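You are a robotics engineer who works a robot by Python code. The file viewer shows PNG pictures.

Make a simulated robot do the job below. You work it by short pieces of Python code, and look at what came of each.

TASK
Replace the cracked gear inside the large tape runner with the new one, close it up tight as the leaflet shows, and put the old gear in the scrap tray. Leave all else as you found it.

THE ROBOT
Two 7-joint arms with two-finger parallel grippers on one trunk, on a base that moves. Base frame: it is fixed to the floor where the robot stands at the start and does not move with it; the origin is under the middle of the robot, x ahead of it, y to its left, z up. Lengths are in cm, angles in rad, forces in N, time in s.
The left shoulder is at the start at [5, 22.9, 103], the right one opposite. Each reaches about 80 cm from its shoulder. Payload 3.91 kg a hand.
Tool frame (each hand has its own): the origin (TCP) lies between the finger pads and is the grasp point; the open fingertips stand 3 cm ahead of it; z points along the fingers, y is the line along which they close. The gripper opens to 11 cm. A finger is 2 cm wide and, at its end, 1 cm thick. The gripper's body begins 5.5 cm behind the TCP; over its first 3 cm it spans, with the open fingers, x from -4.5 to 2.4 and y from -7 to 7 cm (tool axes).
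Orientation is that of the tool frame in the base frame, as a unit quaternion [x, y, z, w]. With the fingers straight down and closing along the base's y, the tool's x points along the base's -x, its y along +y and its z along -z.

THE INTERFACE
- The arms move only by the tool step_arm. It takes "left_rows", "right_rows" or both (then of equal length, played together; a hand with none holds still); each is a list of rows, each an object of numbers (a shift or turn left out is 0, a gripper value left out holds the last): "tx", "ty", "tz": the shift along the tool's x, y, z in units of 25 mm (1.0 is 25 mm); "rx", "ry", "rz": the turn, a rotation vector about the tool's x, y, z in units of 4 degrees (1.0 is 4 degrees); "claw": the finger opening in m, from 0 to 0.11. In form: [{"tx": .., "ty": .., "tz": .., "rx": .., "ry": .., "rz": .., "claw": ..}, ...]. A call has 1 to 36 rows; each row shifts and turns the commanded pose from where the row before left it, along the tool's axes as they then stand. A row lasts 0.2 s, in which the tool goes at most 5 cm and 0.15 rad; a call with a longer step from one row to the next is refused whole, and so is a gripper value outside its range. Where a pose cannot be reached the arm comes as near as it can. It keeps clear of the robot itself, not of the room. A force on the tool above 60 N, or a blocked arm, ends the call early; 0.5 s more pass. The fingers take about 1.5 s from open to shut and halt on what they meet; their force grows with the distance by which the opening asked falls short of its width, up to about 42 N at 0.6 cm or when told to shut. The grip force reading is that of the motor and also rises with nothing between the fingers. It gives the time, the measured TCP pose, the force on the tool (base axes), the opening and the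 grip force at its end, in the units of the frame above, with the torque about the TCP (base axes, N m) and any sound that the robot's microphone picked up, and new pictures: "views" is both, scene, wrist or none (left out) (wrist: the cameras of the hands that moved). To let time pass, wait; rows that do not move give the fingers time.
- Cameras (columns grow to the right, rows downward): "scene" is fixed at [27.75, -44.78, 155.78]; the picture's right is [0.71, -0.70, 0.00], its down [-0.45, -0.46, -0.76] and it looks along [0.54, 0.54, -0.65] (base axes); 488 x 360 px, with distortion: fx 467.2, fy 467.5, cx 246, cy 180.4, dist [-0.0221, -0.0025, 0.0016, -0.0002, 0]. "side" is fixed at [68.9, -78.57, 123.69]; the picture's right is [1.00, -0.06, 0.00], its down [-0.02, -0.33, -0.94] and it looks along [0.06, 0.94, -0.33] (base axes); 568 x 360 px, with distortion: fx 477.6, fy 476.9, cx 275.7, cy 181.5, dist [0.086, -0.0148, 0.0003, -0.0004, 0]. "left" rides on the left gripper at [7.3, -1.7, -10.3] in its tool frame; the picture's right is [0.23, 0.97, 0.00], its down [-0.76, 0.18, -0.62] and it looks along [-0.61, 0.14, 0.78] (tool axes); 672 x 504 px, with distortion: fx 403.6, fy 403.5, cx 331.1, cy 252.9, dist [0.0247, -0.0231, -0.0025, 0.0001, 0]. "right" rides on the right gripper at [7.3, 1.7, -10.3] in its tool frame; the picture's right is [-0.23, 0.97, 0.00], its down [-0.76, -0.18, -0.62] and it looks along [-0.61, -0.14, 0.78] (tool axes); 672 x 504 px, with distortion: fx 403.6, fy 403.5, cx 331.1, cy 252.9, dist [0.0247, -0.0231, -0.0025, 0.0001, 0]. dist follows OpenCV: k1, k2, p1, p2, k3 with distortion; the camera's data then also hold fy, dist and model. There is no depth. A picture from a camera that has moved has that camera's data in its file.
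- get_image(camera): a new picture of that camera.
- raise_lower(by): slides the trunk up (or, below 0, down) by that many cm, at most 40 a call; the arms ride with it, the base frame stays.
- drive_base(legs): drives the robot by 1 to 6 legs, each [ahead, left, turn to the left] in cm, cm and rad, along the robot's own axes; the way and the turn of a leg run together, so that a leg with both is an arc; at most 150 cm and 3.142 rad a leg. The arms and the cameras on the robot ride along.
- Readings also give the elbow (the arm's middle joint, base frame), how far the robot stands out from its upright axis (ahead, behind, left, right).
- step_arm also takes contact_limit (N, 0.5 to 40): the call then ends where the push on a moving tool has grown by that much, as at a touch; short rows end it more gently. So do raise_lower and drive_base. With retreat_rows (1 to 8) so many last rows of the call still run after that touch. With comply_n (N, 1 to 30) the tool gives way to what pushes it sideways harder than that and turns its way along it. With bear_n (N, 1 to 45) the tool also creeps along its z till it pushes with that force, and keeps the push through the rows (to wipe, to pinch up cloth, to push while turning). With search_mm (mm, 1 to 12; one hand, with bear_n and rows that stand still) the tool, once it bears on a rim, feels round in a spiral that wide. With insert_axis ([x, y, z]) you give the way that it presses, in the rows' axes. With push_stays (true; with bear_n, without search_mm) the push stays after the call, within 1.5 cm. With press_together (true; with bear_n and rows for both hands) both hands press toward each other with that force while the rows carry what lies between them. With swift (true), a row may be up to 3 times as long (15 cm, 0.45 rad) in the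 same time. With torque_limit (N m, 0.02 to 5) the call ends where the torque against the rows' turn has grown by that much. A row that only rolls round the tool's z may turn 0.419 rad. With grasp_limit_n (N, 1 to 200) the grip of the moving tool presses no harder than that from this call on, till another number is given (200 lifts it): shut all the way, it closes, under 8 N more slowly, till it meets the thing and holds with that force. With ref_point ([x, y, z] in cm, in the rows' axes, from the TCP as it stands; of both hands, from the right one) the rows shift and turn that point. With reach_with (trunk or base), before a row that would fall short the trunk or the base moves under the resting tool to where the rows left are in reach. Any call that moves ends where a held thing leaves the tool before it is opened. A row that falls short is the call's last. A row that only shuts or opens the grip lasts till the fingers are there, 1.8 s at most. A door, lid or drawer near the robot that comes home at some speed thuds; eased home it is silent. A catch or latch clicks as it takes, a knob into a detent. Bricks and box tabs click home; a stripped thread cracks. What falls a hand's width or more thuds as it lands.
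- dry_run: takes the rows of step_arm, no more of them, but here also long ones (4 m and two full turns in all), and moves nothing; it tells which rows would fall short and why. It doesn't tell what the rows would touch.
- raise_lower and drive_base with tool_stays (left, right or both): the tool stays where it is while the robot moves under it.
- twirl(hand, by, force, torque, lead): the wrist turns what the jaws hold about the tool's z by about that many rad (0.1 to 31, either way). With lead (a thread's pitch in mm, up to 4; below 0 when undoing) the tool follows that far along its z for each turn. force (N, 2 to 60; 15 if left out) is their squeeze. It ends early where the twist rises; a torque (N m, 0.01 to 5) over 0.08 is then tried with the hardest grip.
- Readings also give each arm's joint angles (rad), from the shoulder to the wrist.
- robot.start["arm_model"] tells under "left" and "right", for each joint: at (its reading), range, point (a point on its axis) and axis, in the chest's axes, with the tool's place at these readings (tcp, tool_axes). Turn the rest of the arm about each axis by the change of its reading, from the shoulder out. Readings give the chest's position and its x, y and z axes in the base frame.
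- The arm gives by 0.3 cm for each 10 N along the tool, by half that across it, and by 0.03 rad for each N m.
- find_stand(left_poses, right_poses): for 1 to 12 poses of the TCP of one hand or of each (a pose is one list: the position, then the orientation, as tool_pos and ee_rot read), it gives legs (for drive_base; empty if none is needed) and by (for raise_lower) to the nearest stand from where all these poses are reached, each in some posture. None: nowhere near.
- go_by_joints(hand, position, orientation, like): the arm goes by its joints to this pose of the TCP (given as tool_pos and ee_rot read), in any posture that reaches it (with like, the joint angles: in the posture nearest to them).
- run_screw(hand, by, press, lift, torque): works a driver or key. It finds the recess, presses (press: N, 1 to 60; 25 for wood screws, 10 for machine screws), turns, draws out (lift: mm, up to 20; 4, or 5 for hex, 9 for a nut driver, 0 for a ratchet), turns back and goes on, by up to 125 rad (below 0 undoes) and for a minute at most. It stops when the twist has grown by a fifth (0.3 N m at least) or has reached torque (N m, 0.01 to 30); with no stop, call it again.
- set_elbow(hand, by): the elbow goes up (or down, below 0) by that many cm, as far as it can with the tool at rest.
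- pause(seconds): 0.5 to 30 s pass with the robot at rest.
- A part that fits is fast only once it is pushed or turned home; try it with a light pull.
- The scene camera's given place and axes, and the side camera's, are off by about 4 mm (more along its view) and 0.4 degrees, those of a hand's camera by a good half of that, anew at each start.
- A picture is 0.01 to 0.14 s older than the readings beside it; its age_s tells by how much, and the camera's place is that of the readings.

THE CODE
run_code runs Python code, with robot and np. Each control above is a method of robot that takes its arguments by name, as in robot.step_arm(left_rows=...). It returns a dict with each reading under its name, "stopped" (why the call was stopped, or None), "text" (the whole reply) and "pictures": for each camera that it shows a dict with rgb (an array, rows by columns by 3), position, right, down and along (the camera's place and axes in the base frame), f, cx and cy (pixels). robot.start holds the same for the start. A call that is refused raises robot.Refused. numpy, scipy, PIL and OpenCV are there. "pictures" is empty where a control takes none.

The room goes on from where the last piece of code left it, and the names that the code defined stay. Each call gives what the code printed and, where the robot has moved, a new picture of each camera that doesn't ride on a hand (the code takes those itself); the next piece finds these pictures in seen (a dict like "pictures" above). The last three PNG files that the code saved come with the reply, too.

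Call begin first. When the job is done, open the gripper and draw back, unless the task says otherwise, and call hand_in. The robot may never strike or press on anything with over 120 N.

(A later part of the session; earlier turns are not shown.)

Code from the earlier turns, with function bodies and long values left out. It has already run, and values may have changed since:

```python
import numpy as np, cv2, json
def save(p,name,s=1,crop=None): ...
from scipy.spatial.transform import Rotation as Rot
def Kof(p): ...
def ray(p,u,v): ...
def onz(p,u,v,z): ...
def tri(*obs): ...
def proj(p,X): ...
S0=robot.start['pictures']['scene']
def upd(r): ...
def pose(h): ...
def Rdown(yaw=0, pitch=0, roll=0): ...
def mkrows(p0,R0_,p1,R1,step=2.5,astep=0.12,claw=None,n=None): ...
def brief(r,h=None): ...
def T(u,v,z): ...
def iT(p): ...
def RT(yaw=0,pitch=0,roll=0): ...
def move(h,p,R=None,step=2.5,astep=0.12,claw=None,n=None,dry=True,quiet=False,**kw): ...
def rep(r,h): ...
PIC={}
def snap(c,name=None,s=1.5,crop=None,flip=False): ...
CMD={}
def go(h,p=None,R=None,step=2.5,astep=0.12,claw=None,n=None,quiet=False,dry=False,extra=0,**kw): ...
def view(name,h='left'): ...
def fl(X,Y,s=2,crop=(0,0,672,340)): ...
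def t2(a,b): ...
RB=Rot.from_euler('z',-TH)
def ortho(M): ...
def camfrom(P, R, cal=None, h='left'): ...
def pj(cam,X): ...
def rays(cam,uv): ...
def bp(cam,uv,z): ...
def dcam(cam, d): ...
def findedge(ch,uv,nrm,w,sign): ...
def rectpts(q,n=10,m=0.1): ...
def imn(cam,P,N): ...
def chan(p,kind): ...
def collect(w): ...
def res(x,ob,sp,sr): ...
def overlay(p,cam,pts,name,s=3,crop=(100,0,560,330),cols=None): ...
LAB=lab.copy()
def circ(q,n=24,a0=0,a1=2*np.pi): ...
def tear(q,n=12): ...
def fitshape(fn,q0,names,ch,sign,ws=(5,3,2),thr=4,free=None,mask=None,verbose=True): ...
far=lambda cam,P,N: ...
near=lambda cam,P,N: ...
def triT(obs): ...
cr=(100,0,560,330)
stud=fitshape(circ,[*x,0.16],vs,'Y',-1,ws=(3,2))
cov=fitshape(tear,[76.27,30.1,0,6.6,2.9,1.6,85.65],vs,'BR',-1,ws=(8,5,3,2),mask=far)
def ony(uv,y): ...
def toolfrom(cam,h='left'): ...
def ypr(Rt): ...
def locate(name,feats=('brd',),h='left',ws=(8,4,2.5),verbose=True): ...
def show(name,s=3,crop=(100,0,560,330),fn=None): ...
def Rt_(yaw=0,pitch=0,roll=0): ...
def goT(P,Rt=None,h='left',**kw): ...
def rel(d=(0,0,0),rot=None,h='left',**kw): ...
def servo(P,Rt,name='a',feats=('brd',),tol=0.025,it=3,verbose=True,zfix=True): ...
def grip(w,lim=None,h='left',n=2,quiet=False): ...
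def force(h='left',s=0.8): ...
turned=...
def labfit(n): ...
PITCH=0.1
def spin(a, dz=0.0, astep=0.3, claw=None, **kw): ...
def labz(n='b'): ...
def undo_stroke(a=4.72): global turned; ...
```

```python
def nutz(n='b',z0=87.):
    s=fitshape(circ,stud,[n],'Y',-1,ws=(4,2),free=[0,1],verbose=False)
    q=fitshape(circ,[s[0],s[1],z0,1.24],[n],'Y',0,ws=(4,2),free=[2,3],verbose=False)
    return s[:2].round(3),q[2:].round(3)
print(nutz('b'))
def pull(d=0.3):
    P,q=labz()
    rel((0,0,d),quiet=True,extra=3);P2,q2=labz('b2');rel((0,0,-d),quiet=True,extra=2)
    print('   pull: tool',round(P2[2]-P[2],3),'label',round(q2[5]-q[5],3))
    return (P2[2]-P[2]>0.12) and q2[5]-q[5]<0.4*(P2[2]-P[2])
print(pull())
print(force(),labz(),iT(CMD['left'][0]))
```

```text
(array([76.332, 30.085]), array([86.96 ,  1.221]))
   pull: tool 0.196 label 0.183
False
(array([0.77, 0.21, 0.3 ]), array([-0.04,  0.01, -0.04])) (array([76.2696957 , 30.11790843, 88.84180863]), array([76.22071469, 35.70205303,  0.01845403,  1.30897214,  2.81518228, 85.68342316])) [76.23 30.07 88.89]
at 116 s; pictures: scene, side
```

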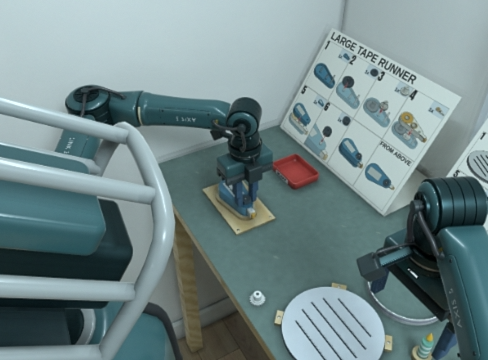

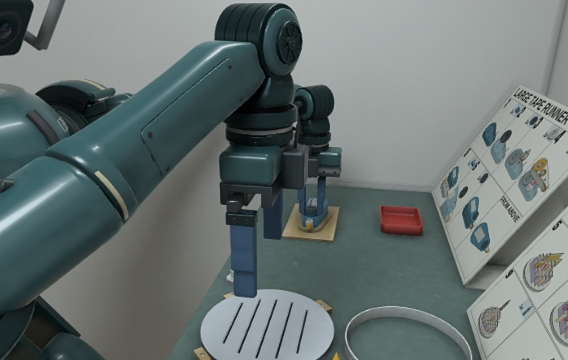

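```python
def undo_stroke(a=4.72):
    global turned
    grip(0.034,quiet=True,n=1);spin(-a,astep=0.4);grip(0,15,quiet=True,n=1)
    r=spin(a,a/2/np.pi*PITCH,astep=0.25);turned+=a
    F=force();P,q=labz()
    print('turned',round(turned,2),'F',F[0],F[1][2],'w',r['left_width'],'tool',P.round(3),'label',q[[0,1,2,5]].round(3),'nut',nutz('b',86.71+turned/2/np.pi*0.105),r.get('sound'))
    return pull()
for k in range(4):
    free=undo_stroke()
    if free: break
print(free)
show('b')
```

```text
turned 18.88 F [-2.19  1.59  0.1 ] 0.01 w 2.41 tool [76.313 30.138 88.823] label [76.245 35.744  0.019 85.689] nut (array([76.343, 30.1  ]), array([87.033,  1.222])) None
   pull: tool 0.272 label 0.264
turned 23.6 F [-0.34  0.12  2.2 ] 0.02 w 2.4 tool [76.302 30.109 88.878] label [76.227 35.733  0.021 85.667] nut (array([76.339, 30.11 ]), array([87.106,  1.22 ])) None
   pull: tool 0.149 label 0.114
turned 28.32 F [-0.97  0.15  2.6 ] 0.02 w 2.4 tool [76.286 30.122 88.818] label [76.222 35.745  0.019 85.676] nut (array([76.323, 30.126]), array([87.089,  1.222])) None
   pull: tool 0.198 label -0.005
True
at 151 s; pictures: scene, side, b.png
```

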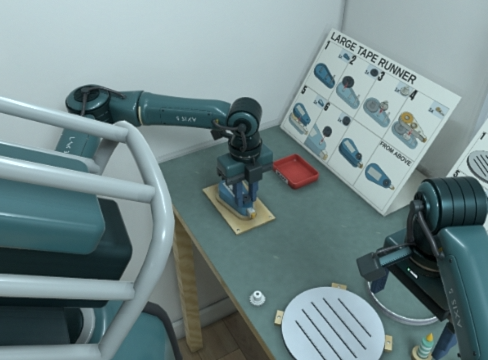

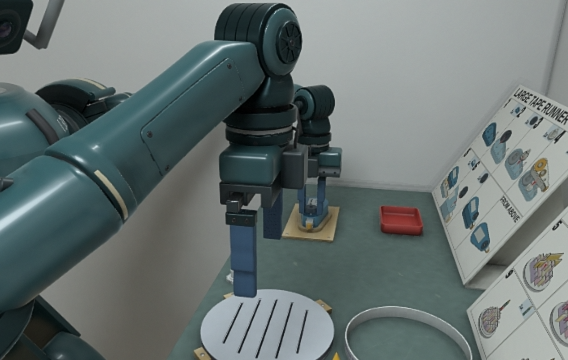

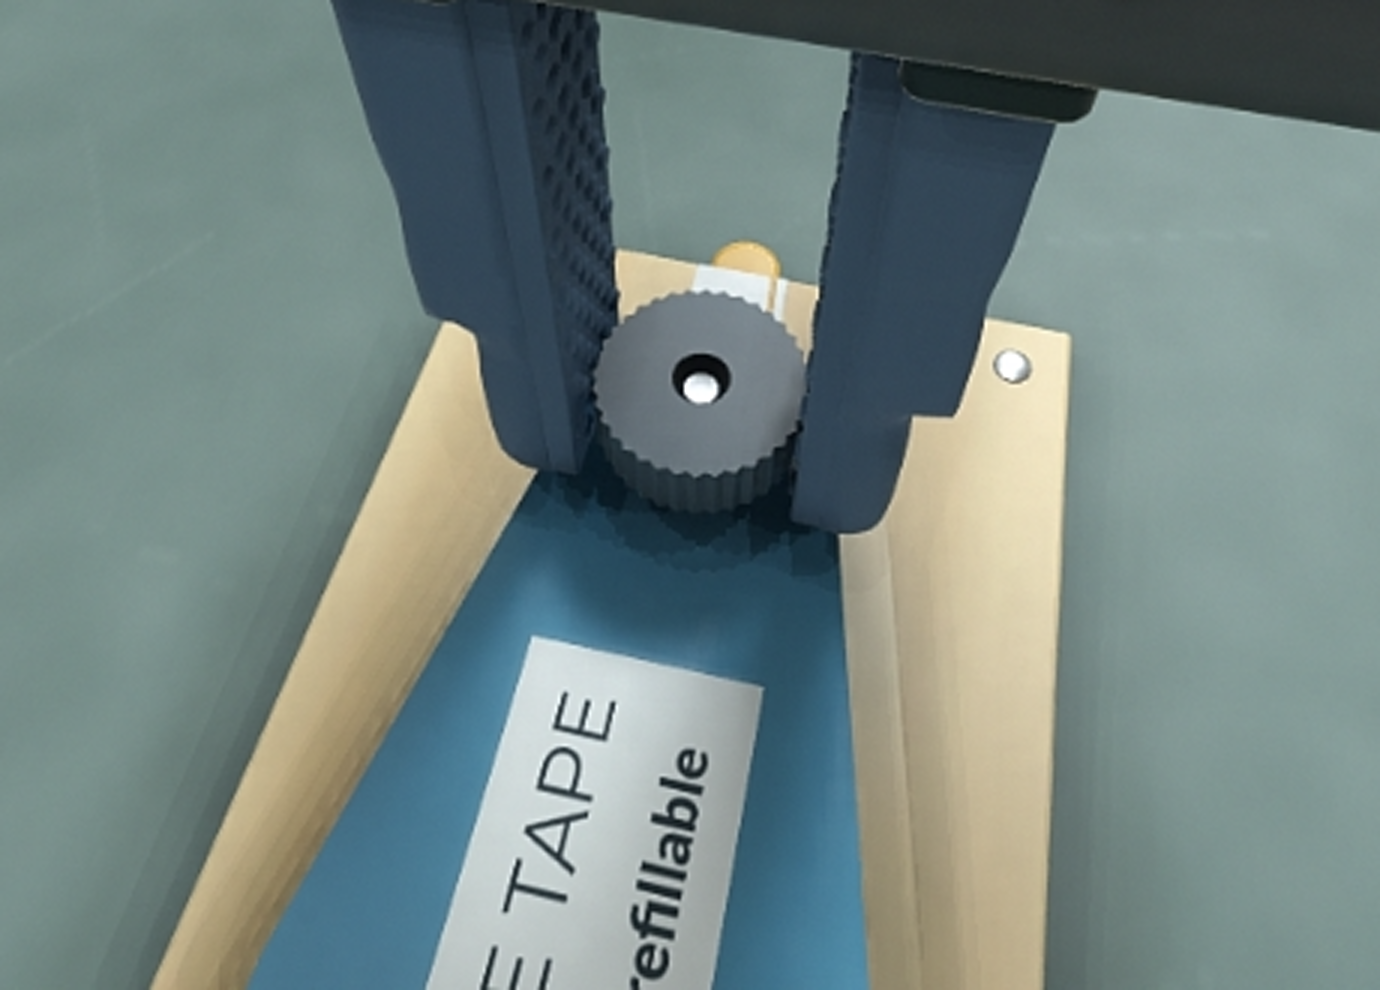

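```python
print(iT(CMD['left'][0]),iT(pose('left')[0]))
NUTSEAT=labz()[0];print(NUTSEAT)
for d in (0.5,0.5,0.8):
    r=rel((0,0,d),step=0.25,quiet=True,extra=2);P,q=labz();print(iT(CMD['left'][0]),iT(pose('left')[0]),P.round(3),q[[0,1,2,5]].round(3),iT(r['left_force']))
show('b')
```

```text
[76.22 30.07 89.11] [76.32 30.18 88.91]
[76.26853613 30.13239711 88.82579027]
[76.22 30.07 89.61] [76.34 30.31 89.23] [76.261 30.155 89.251] [76.218 35.763  0.018 85.662] [-0.21 -0.37 -0.1 ]
[76.22 30.07 90.11] [76.35 30.2  89.84] [76.34  30.1   89.833] [76.214 35.757  0.02  85.678] [0.09 0.44 0.  ]
[76.22 30.07 90.91] [76.4 30.1 90.6] [76.264 30.111 90.63 ] [76.225 35.744  0.018 85.68 ] [-0.08  0.7  -0.2 ]
at 154 s; pictures: scene, side, b.png
```

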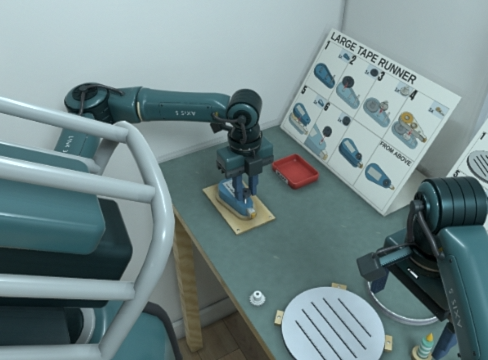

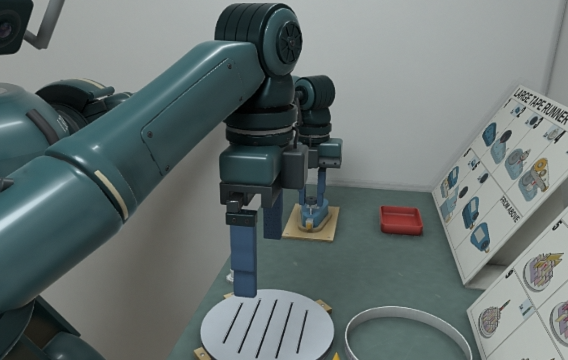

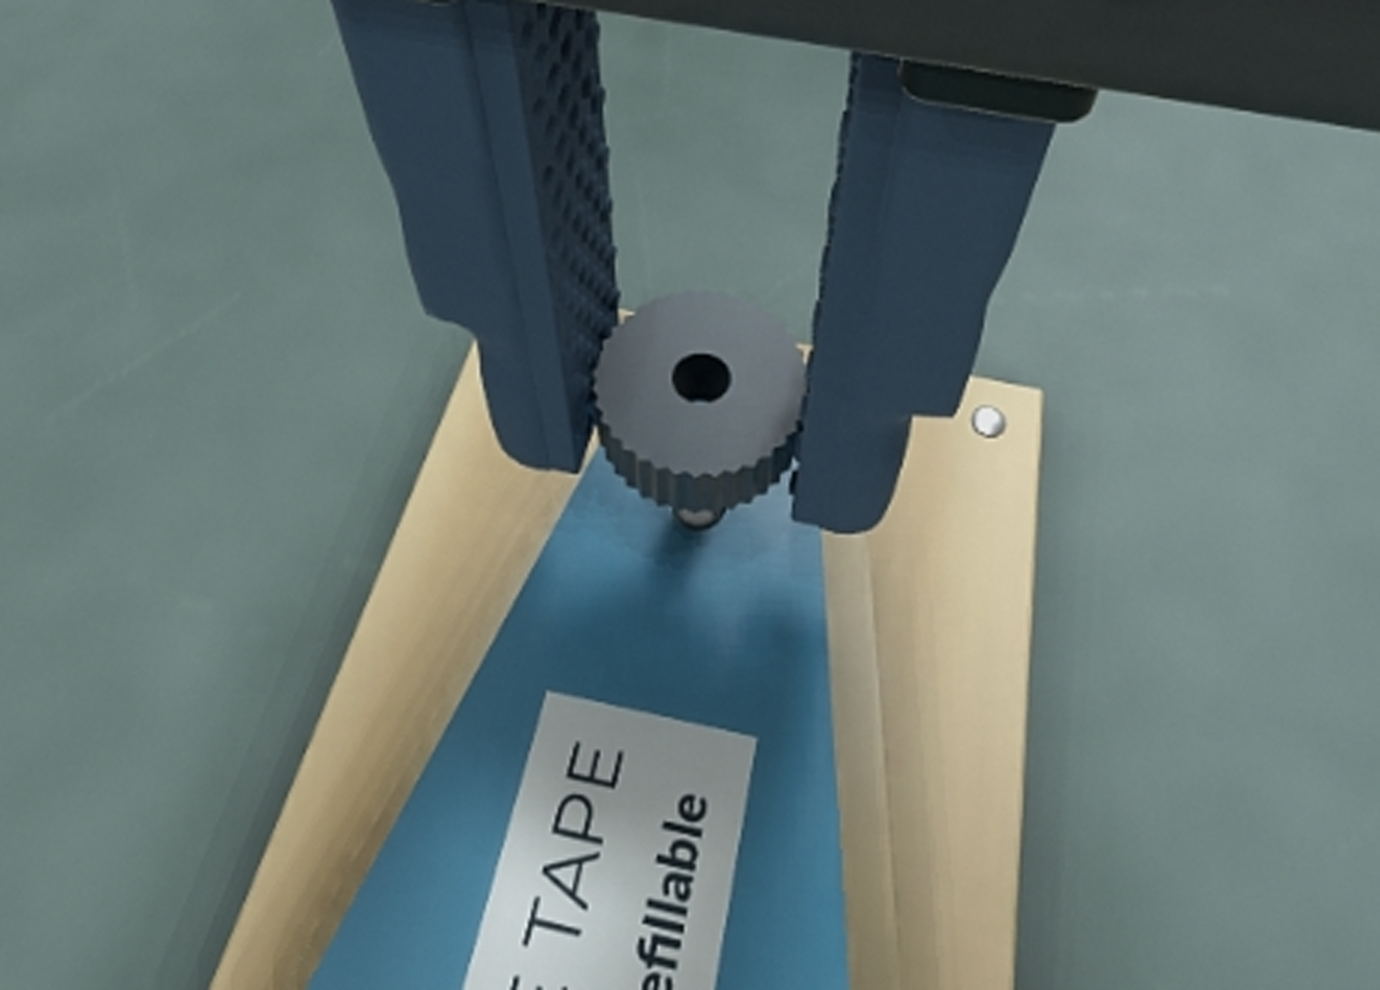

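```python
def sync(P=None,Rt=None):
    if P is None: CMD['left']=pose('left')
    else: CMD['left']=(T(*P),RB.inv()*Rt)
view('b');sync(*locate('b'))
rel((0,0,4),step=1,quiet=True)
spin(-np.pi,astep=0.3)
goT([76,20,98],Rt_(np.pi/2),dry=True)
for nm,uv in dict(holder=(339,286),holder2=(279,317),plate=(322,287),plate2=(288,304),ring=(390,256),ring2=(370,270),t1=(273,164),t2=(296,154),t3=(319,174),t4=(296,184)).items(): print(nm,iT(onz(S0,*uv,83)))
spin(-np.pi/2)
view('s1');show('s1',2,(0,0,672,340))
```

```text
b tool [76.264 30.111 90.63 ] ypr [-1.5692  0.0014  0.005 ] d [-0.138  0.014  0.03  -0.001  0.002 -0.001] n [37] med 0.07
left uvz [76.01 20.02 98.08] ypr [ 1.569  0.    -0.003] F [ 0.32 -0.43  0.4 ] T [-0.01, 0.0, 0.0] w 2.4 g 12.0 elb [ 56.39  42.24 110.55] {'t': 159.1, "left joints allow a turn about the tool's z of": [2.269, -3.665]}
holder [81.02  2.97 83.  ]
holder2 [67.39  2.91 83.  ]
plate [78.06  4.39 83.  ]
plate2 [70.32  4.41 83.  ]
ring [94.69  3.73 83.  ]
ring2 [88.75  2.99 83.  ]
t1 [90.1  41.04 83.  ]
t2 [97.51 41.64 83.  ]
t3 [97.81 32.09 83.  ]
t4 [90.76 31.76 83.  ]
at 161 s; pictures: scene, side, s1.png
```

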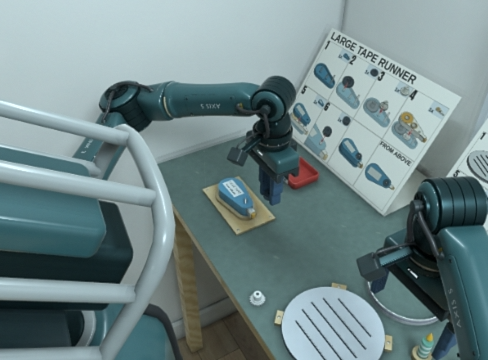

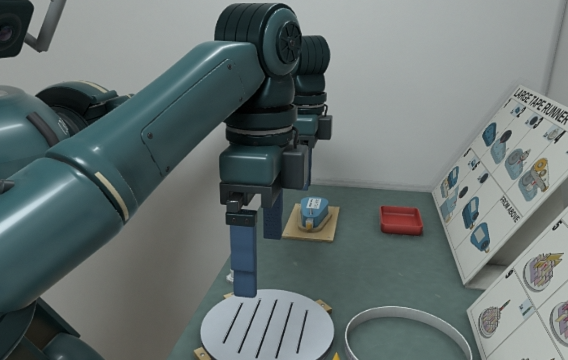

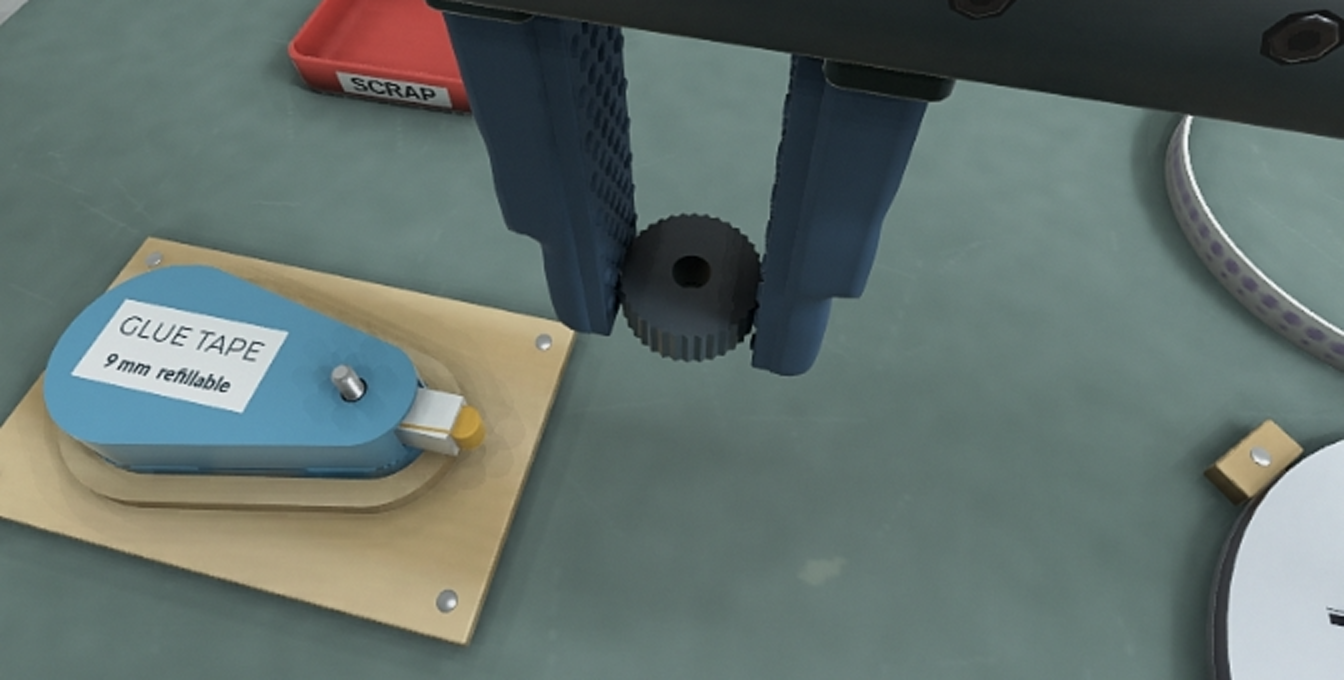

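```python
goT([68.5,20,90],Rt_(0),dry=True,quiet=True)
goT([68.5,20,85.6],Rt_(0),step=1,quiet=True)
r=goT([68.5,20,85.03],step=0.1,contact_limit=3)
print(force())
grip(0.036)
view('a');locate('a')
sync();rel((0,0,6),step=1.5,quiet=True)
view('b');show('b',2,(0,0,672,340))
```

```text
left uvz [68.54 20.07 85.04] ypr [0.001 0.004 0.001] F [ 0.18 -0.68  0.8 ] T [0.0, 0.05, -0.01] w 2.4 g 11.8 elb [ 53.14  46.34 104.22] {'t': 165.1, "left joints allow a turn about the tool's z of": [0.873, -4.887]}
(array([ 0.08, -0.29, -1.3 ]), array([-0.01, -0.  ,  0.01]))
left uvz [68.55 20.07 85.05] ypr [0.001 0.004 0.001] F [-0.59  0.67  0.1 ] T [0.02, 0.01, -0.05] w 3.59 g 0.1 elb [ 53.14  46.34 104.22] {'t': 166.8, "left joints allow a turn about the tool's z of": [0.873, -4.887]}
Traceback (most recent call last):
  File "code24", line 7, in <module>
    view('a');locate('a')
              ~~~~~~^^^^^
  File "code13", line 31, in locate
    s=least_squares(f,d,x_scale=[.1]*3+[.005]*3);d=s.x
  File "code13", line 29, in f
    c=mk(d);o=np.concatenate([((pj(c,P)-e)*nr).sum(1) for P,e,nr in ob if len(P)])/0.4
              ~~~~~~~~~~~~~~^^^^^^^^^^^^^^^^^^^^^^^^^^^^^^^^^^^^^^^^^^^^^^^^^^^^^^
ValueError: need at least one array to concatenate
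at 167 s; pictures: scene, side
```

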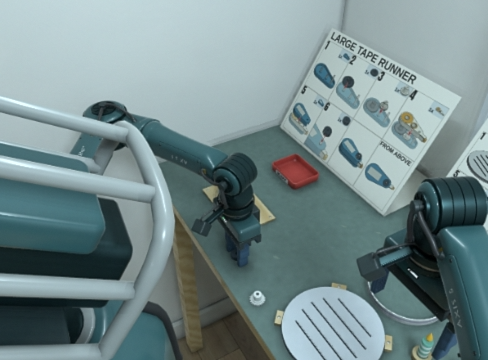

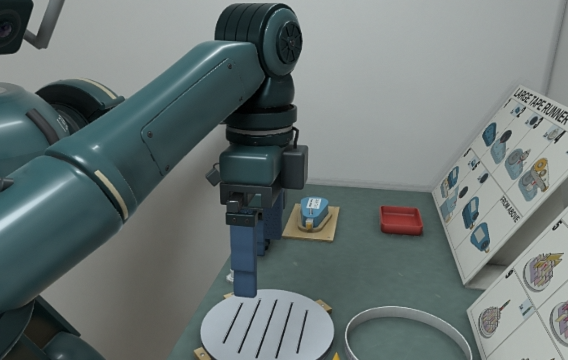

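```python
rel((0,0,7),step=1.5,quiet=True)
view('b');show('b',2,(0,0,672,340))
c=PIC['c10']['cam']
def onside(cam,uv,q,sg=-1,extra=0):
    b=np.arcsin((q[4]-q[5])/q[3]);n=np.array([sg*np.cos(b),-np.sin(b),0]);p0=np.array([q[0],q[1],0])+n*(q[5]+extra)
    d=rays(cam,[uv])[0];return (cam[0]+d*((p0-cam[0])@n)/(d@n)).round(2)
for Y in (717,808,835): print(onside(c,fl(700,Y,3,cr),cov))
show('c10',6,(200,20,480,160),'z')
goT([76.2,36.6,93],Rt_(np.pi/2+0.018),claw=0.075,dry=True,extra=2)
view('a');locate('a');q=labfit('a');show('a')
```

```text
[73.89 33.65 85.71]
[73.92 33.48 83.81]
[73.93 33.43 83.2 ]
left uvz [76.23 36.67 93.  ] ypr [ 1.59 -0.    0.  ] F [-0.59  0.26  0.3 ] T [0.0, 0.01, 0.05] w 7.5 g 0.0 elb [ 49.17  48.38 106.34] {'t': 171.5, "left joints allow a turn about the tool's z of": [1.92, -4.014]}
a tool [76.251 36.636 93.012] ypr [ 1.5897 -0.0008  0.0002] d [ 0.016 -0.031  0.012 -0.001  0.    -0.001] n [62] med 0.05
[76.231 35.742  0.018  1.309  2.815 85.677] n 48 med 0.04
at 172 s; pictures: scene, side, b.png, z.png, a.png
```

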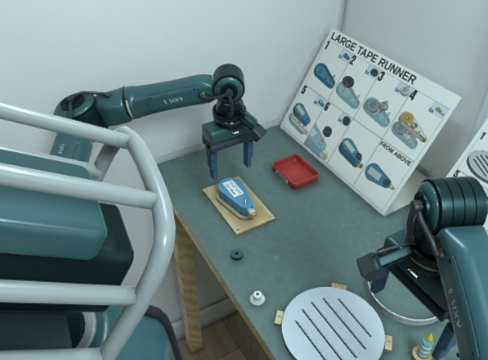

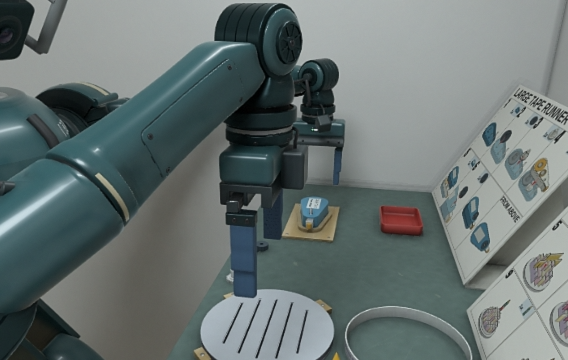

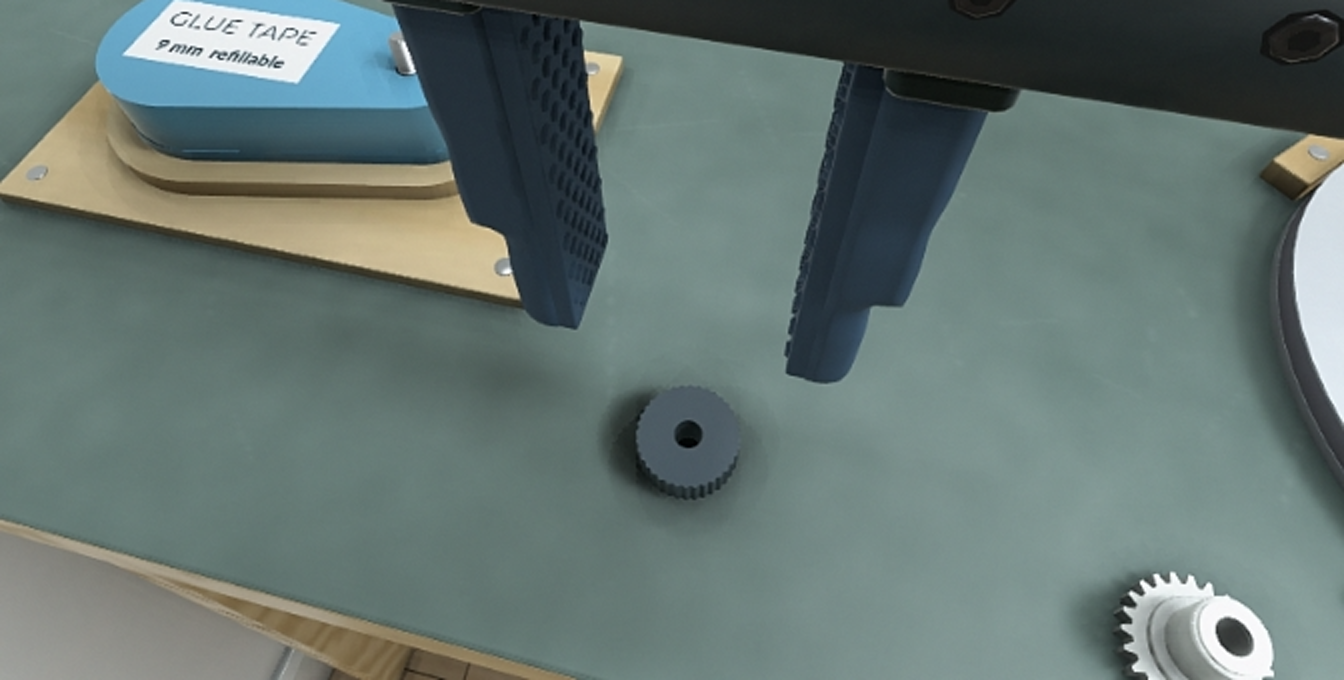

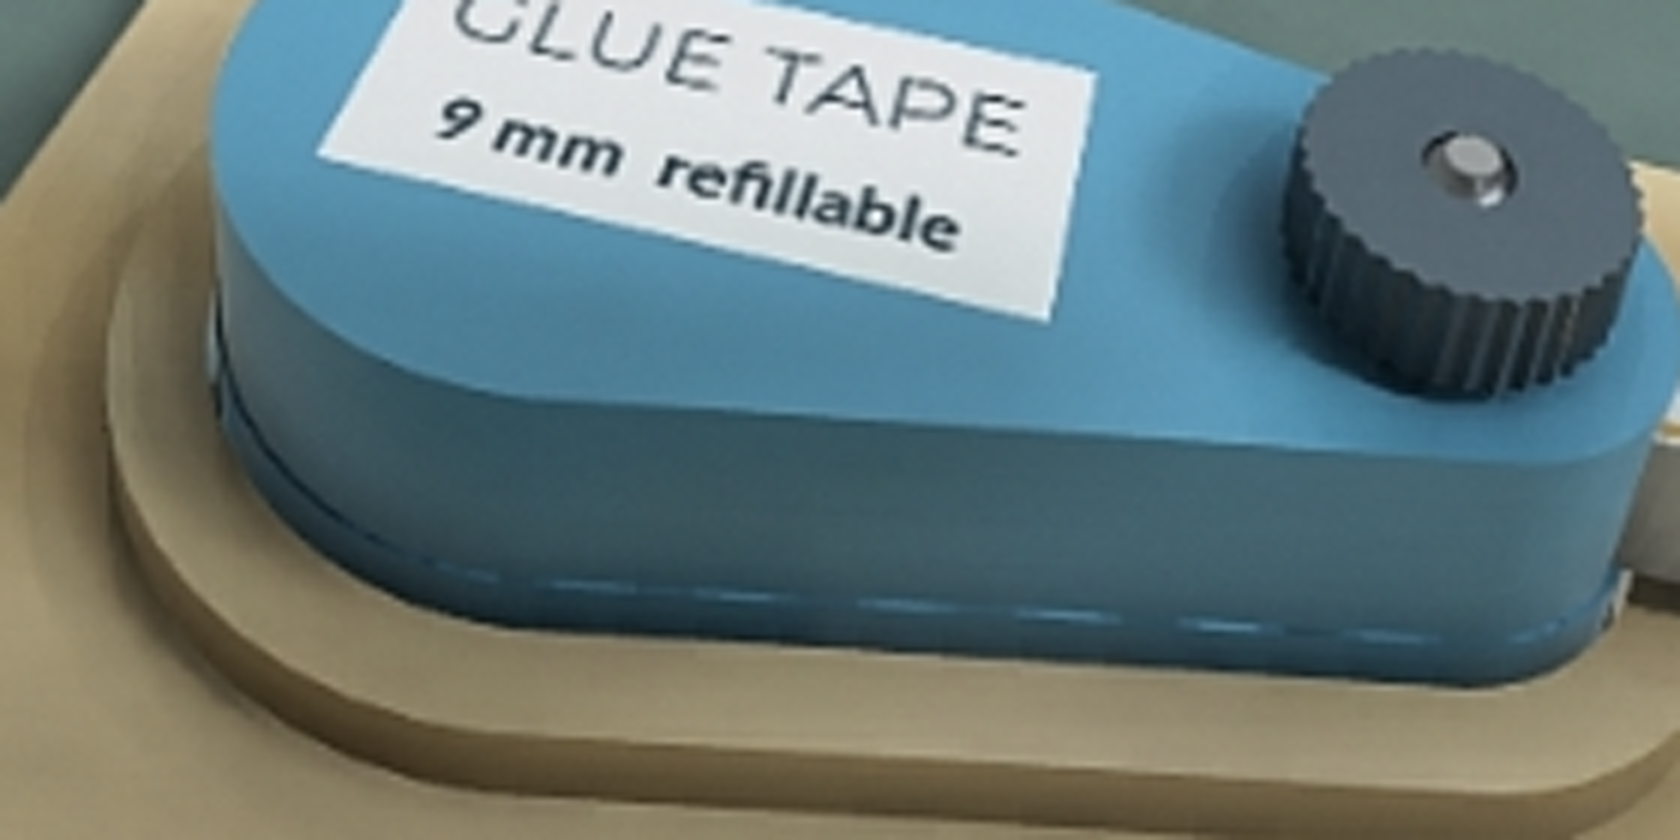

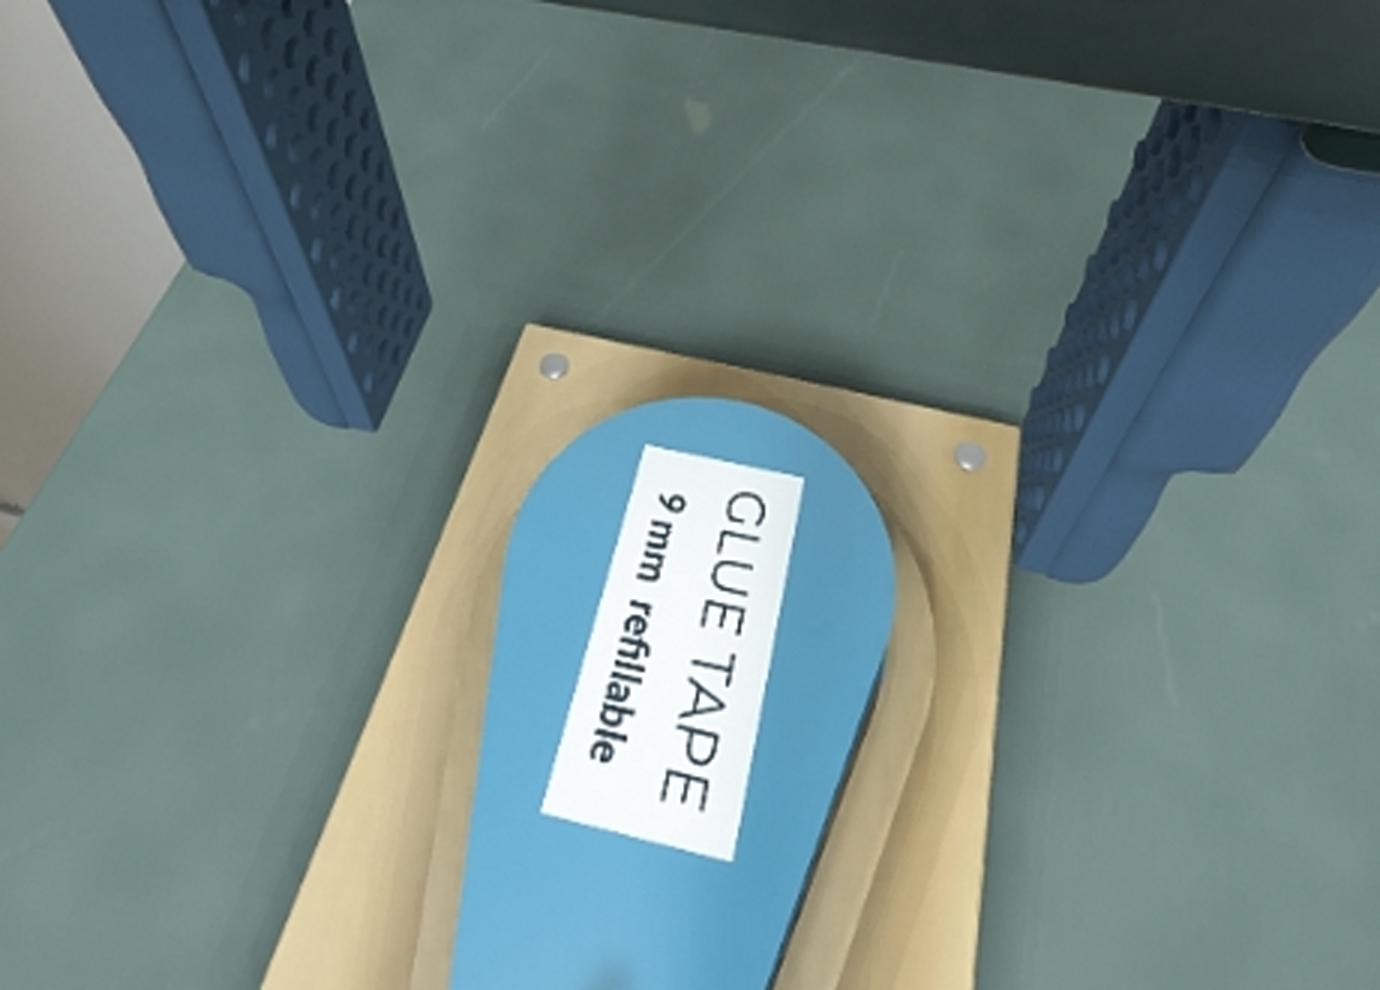

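```python
CMD['right']=pose('right');RHOME=pose('right')
RV=([67.5,20.5,92],Rt_(np.radians(52),0.85))
p0,R0_=CMD['right']
print(robot.dry_run(right_rows=mkrows(p0,R0_,T(*RV[0]),RB.inv()*RV[1]))['text'])
goT([66,0,98],Rt_(np.radians(35),0.5),h='right',dry=True)
goT(*RV,h='right',dry=True)
view('R','right');show('R',2,(0,0,672,340))
```

```text
every row is in reach
right uvz [65.98  0.01 98.19] ypr [0.61  0.499 0.003] F [-0.86  0.49  0.  ] T [0.0, -0.01, -0.02] w 11.0 g 0.1 elb [ 64.74 -34.45 110.67] {'t': 173.7, "right joints allow a turn about the tool's z of": [5.061, -1.047]}
right uvz [67.66 20.45 92.08] ypr [0.906 0.849 0.004] F [ 0.3  -0.33 -0.2 ] T [-0.02, -0.04, 0.01] w 11.0 g 0.2 elb [ 65.78 -19.8  105.7 ] {'t': 175.9, "right joints allow a turn about the tool's z of": [2.967, -1.571]}
at 176 s; pictures: scene, side, R.png
```

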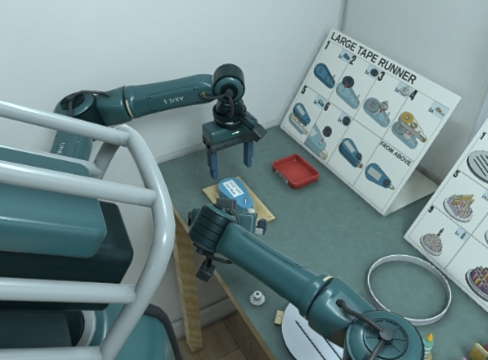

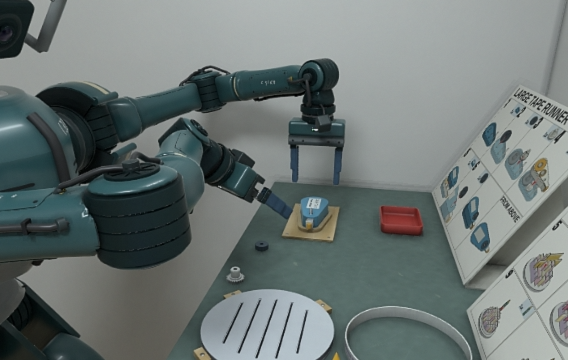

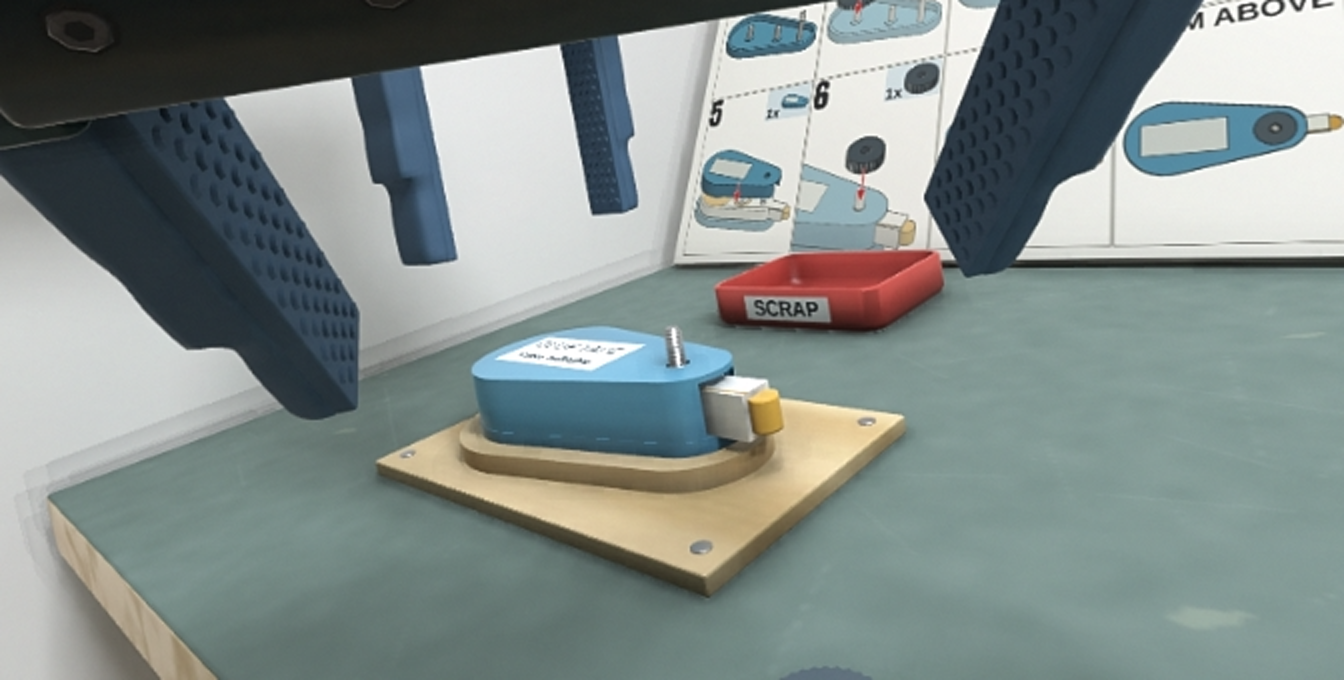

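```python
RC=(210,70,480,230)
def rshow(name='R',s=5,crop=RC):
    view(name,'right');show(name,s,crop)
PC=np.array([76.216,36.6,87.1]);RCv=Rt_(np.pi/2+0.018)
goT([*PC[:2],89.2],RCv,quiet=True,step=1)
servo([*PC[:2],89.2],RCv,it=2,tol=0.04)
rel((0,0,-2.1),step=0.4,contact_limit=5)
servo(PC,RCv,it=2,tol=0.04)
grip(0,12);print(force())
view('cov0');COV0=locate('cov0');q=labfit('cov0');COVQ0=q.copy()
rshow('R0')
rel((0,0,0.5),step=0.1,quiet=True,extra=2);print(force())
view('a');locate('a');labfit('a');show('a')
rshow('R1')
```

```text
servo 0 tool [76.2   36.576 89.209] ypr [ 1.5876 -0.0009 -0.001 ] err [ 0.016  0.024 -0.009]
left uvz [76.25 36.7  87.06] ypr [ 1.587 -0.     0.   ] F [0.09 0.44 0.2 ] T [-0.02, -0.02, 0.02] w 7.5 g 0.0 elb [ 48.62  48.48 104.25] {'t': 178.8, "left joints allow a turn about the tool's z of": [1.92, -4.014]}
servo 1 tool [76.224 36.577 87.093] ypr [ 1.5874 -0.0005 -0.0002] err [-0.008  0.023  0.007]
left uvz [76.22 36.61 87.11] ypr [ 1.587 -0.     0.   ] F [ 0.12  0.34 -0.1 ] T [0.02, -0.01, 0.01] w 5.86 g 11.1 elb [ 48.78  48.5  104.52] {'t': 181.3, "left joints allow a turn about the tool's z of": [1.92, -4.014]}
(array([-0.78,  0.21, -0.9 ]), array([-0.01, -0.03,  0.  ]))
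cov0 tool [76.223 36.577 87.09 ] ypr [ 1.5875 -0.0004  0.0001] d [ 0.005 -0.034 -0.02  -0.     0.     0.   ] n [40] med 0.07
[76.217 35.745  0.02   1.309  2.815 85.659] n 48 med 0.04
(array([-0.14, -0.24,  0.3 ]), array([ 0.01, -0.01, -0.04]))
a tool [76.196 36.539 87.549] ypr [ 1.5869 -0.0005 -0.0002] d [-0.015 -0.06  -0.051 -0.    -0.    -0.001] n [37] med 0.06
[76.189 35.706  0.019  1.309  2.815 86.118] n 48 med 0.04
at 184 s; pictures: scene, side, R0.png, a.png, R1.png
```

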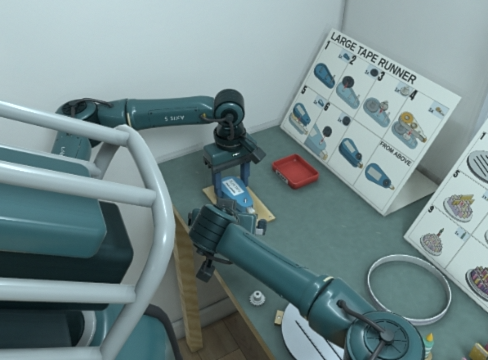

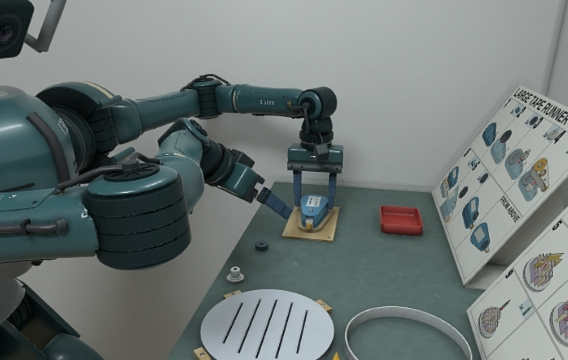

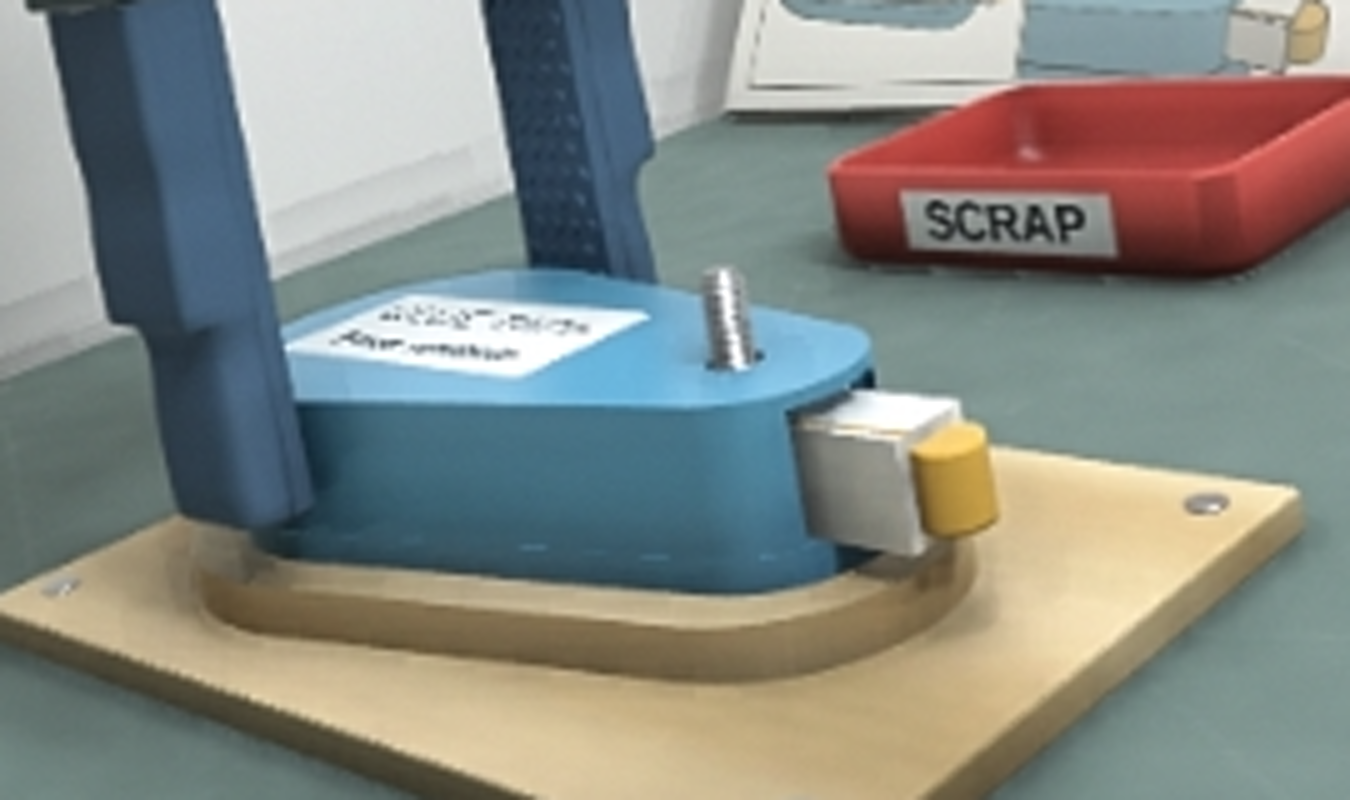

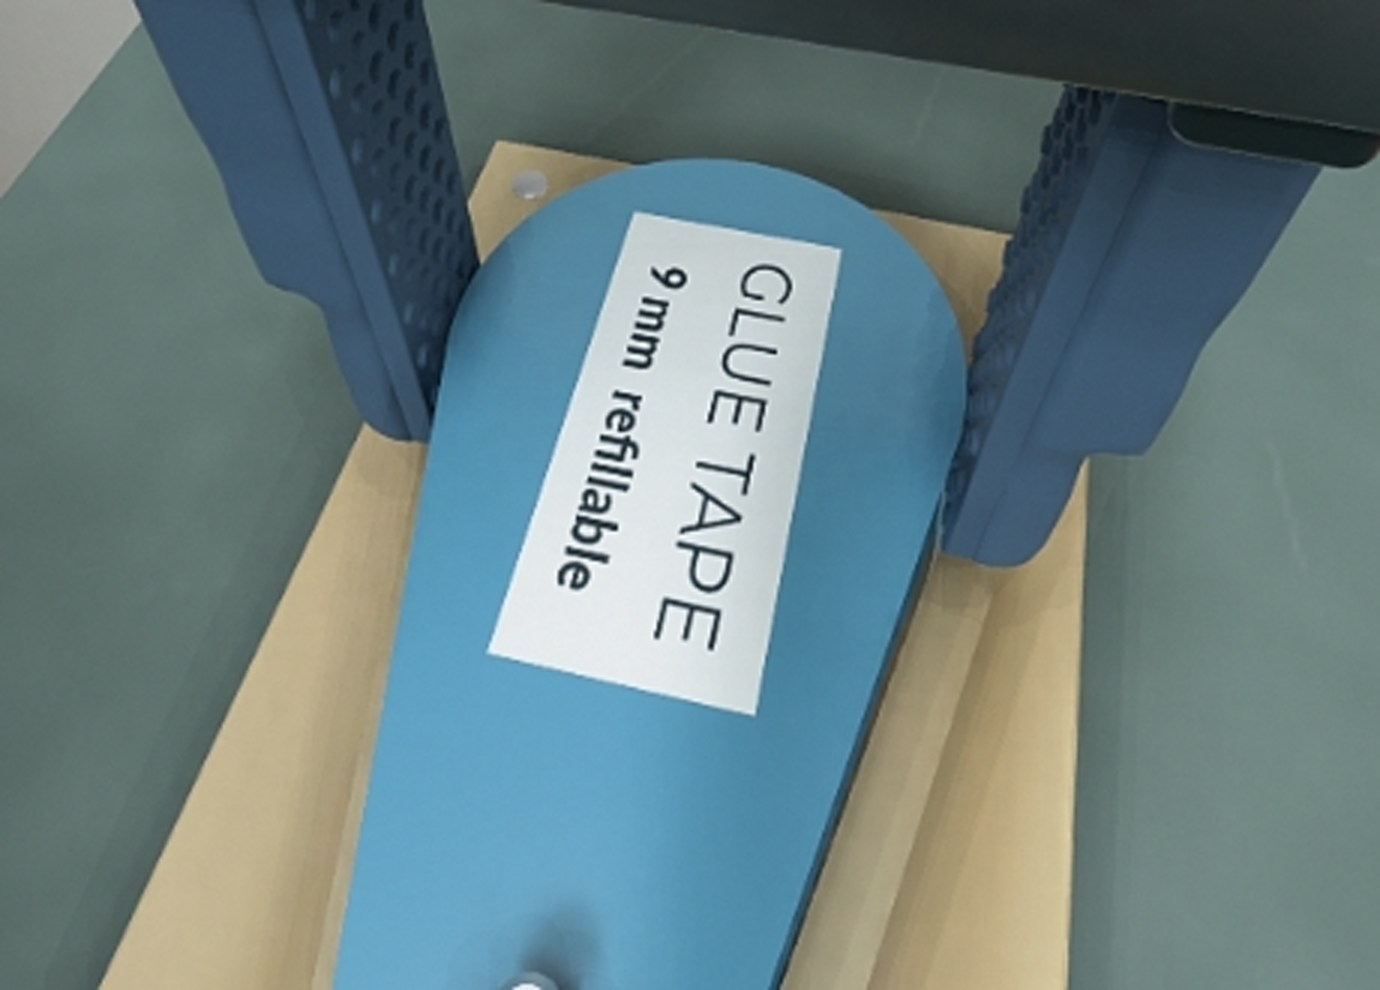

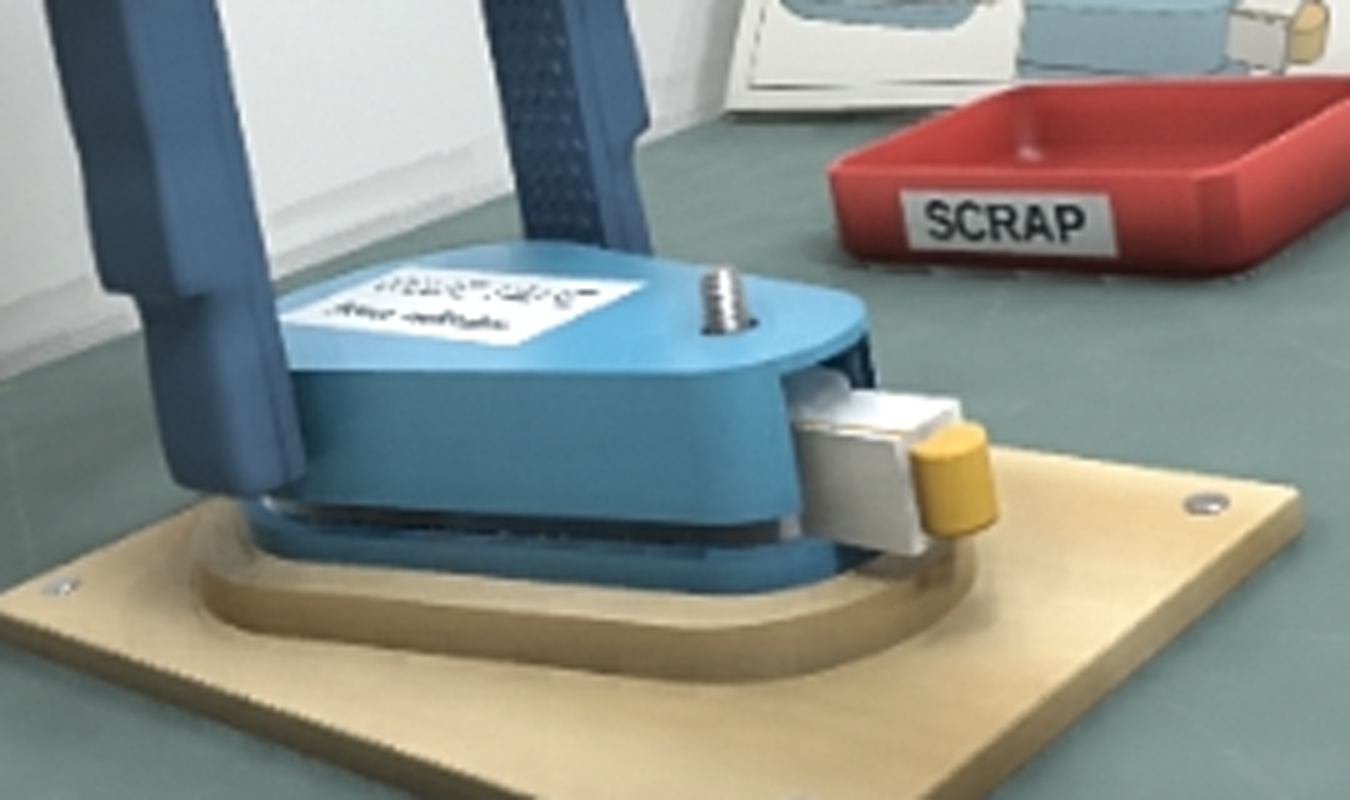

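```python
rel((0.02,0.03,0.9),step=0.15,quiet=True,extra=2);print(force())
view('a');locate('a');rshow('R0')
rel((0,0,3.0),step=0.3,quiet=True,extra=2);print(force())
view('a');locate('a');show('a');rshow('R1',4,(190,70,500,290))
```

```text
(array([ 0.93, -0.37,  0.7 ]), array([-0.01,  0.01, -0.01]))
a tool [76.239 36.558 88.551] ypr [ 1.587  -0.0002 -0.0005] d [ 0.1   -0.042 -0.069 -0.    -0.    -0.   ] n [31] med 0.06
(array([-0.04,  0.92,  0.  ]), array([-0.02,  0.  , -0.01]))
a tool [76.182 36.562 91.513] ypr [ 1.587  -0.0002  0.001 ] d [-0.05  -0.     0.043 -0.     0.001 -0.   ] n [20] med 0.03
at 190 s; pictures: scene, side, R0.png, a.png, R1.png
```

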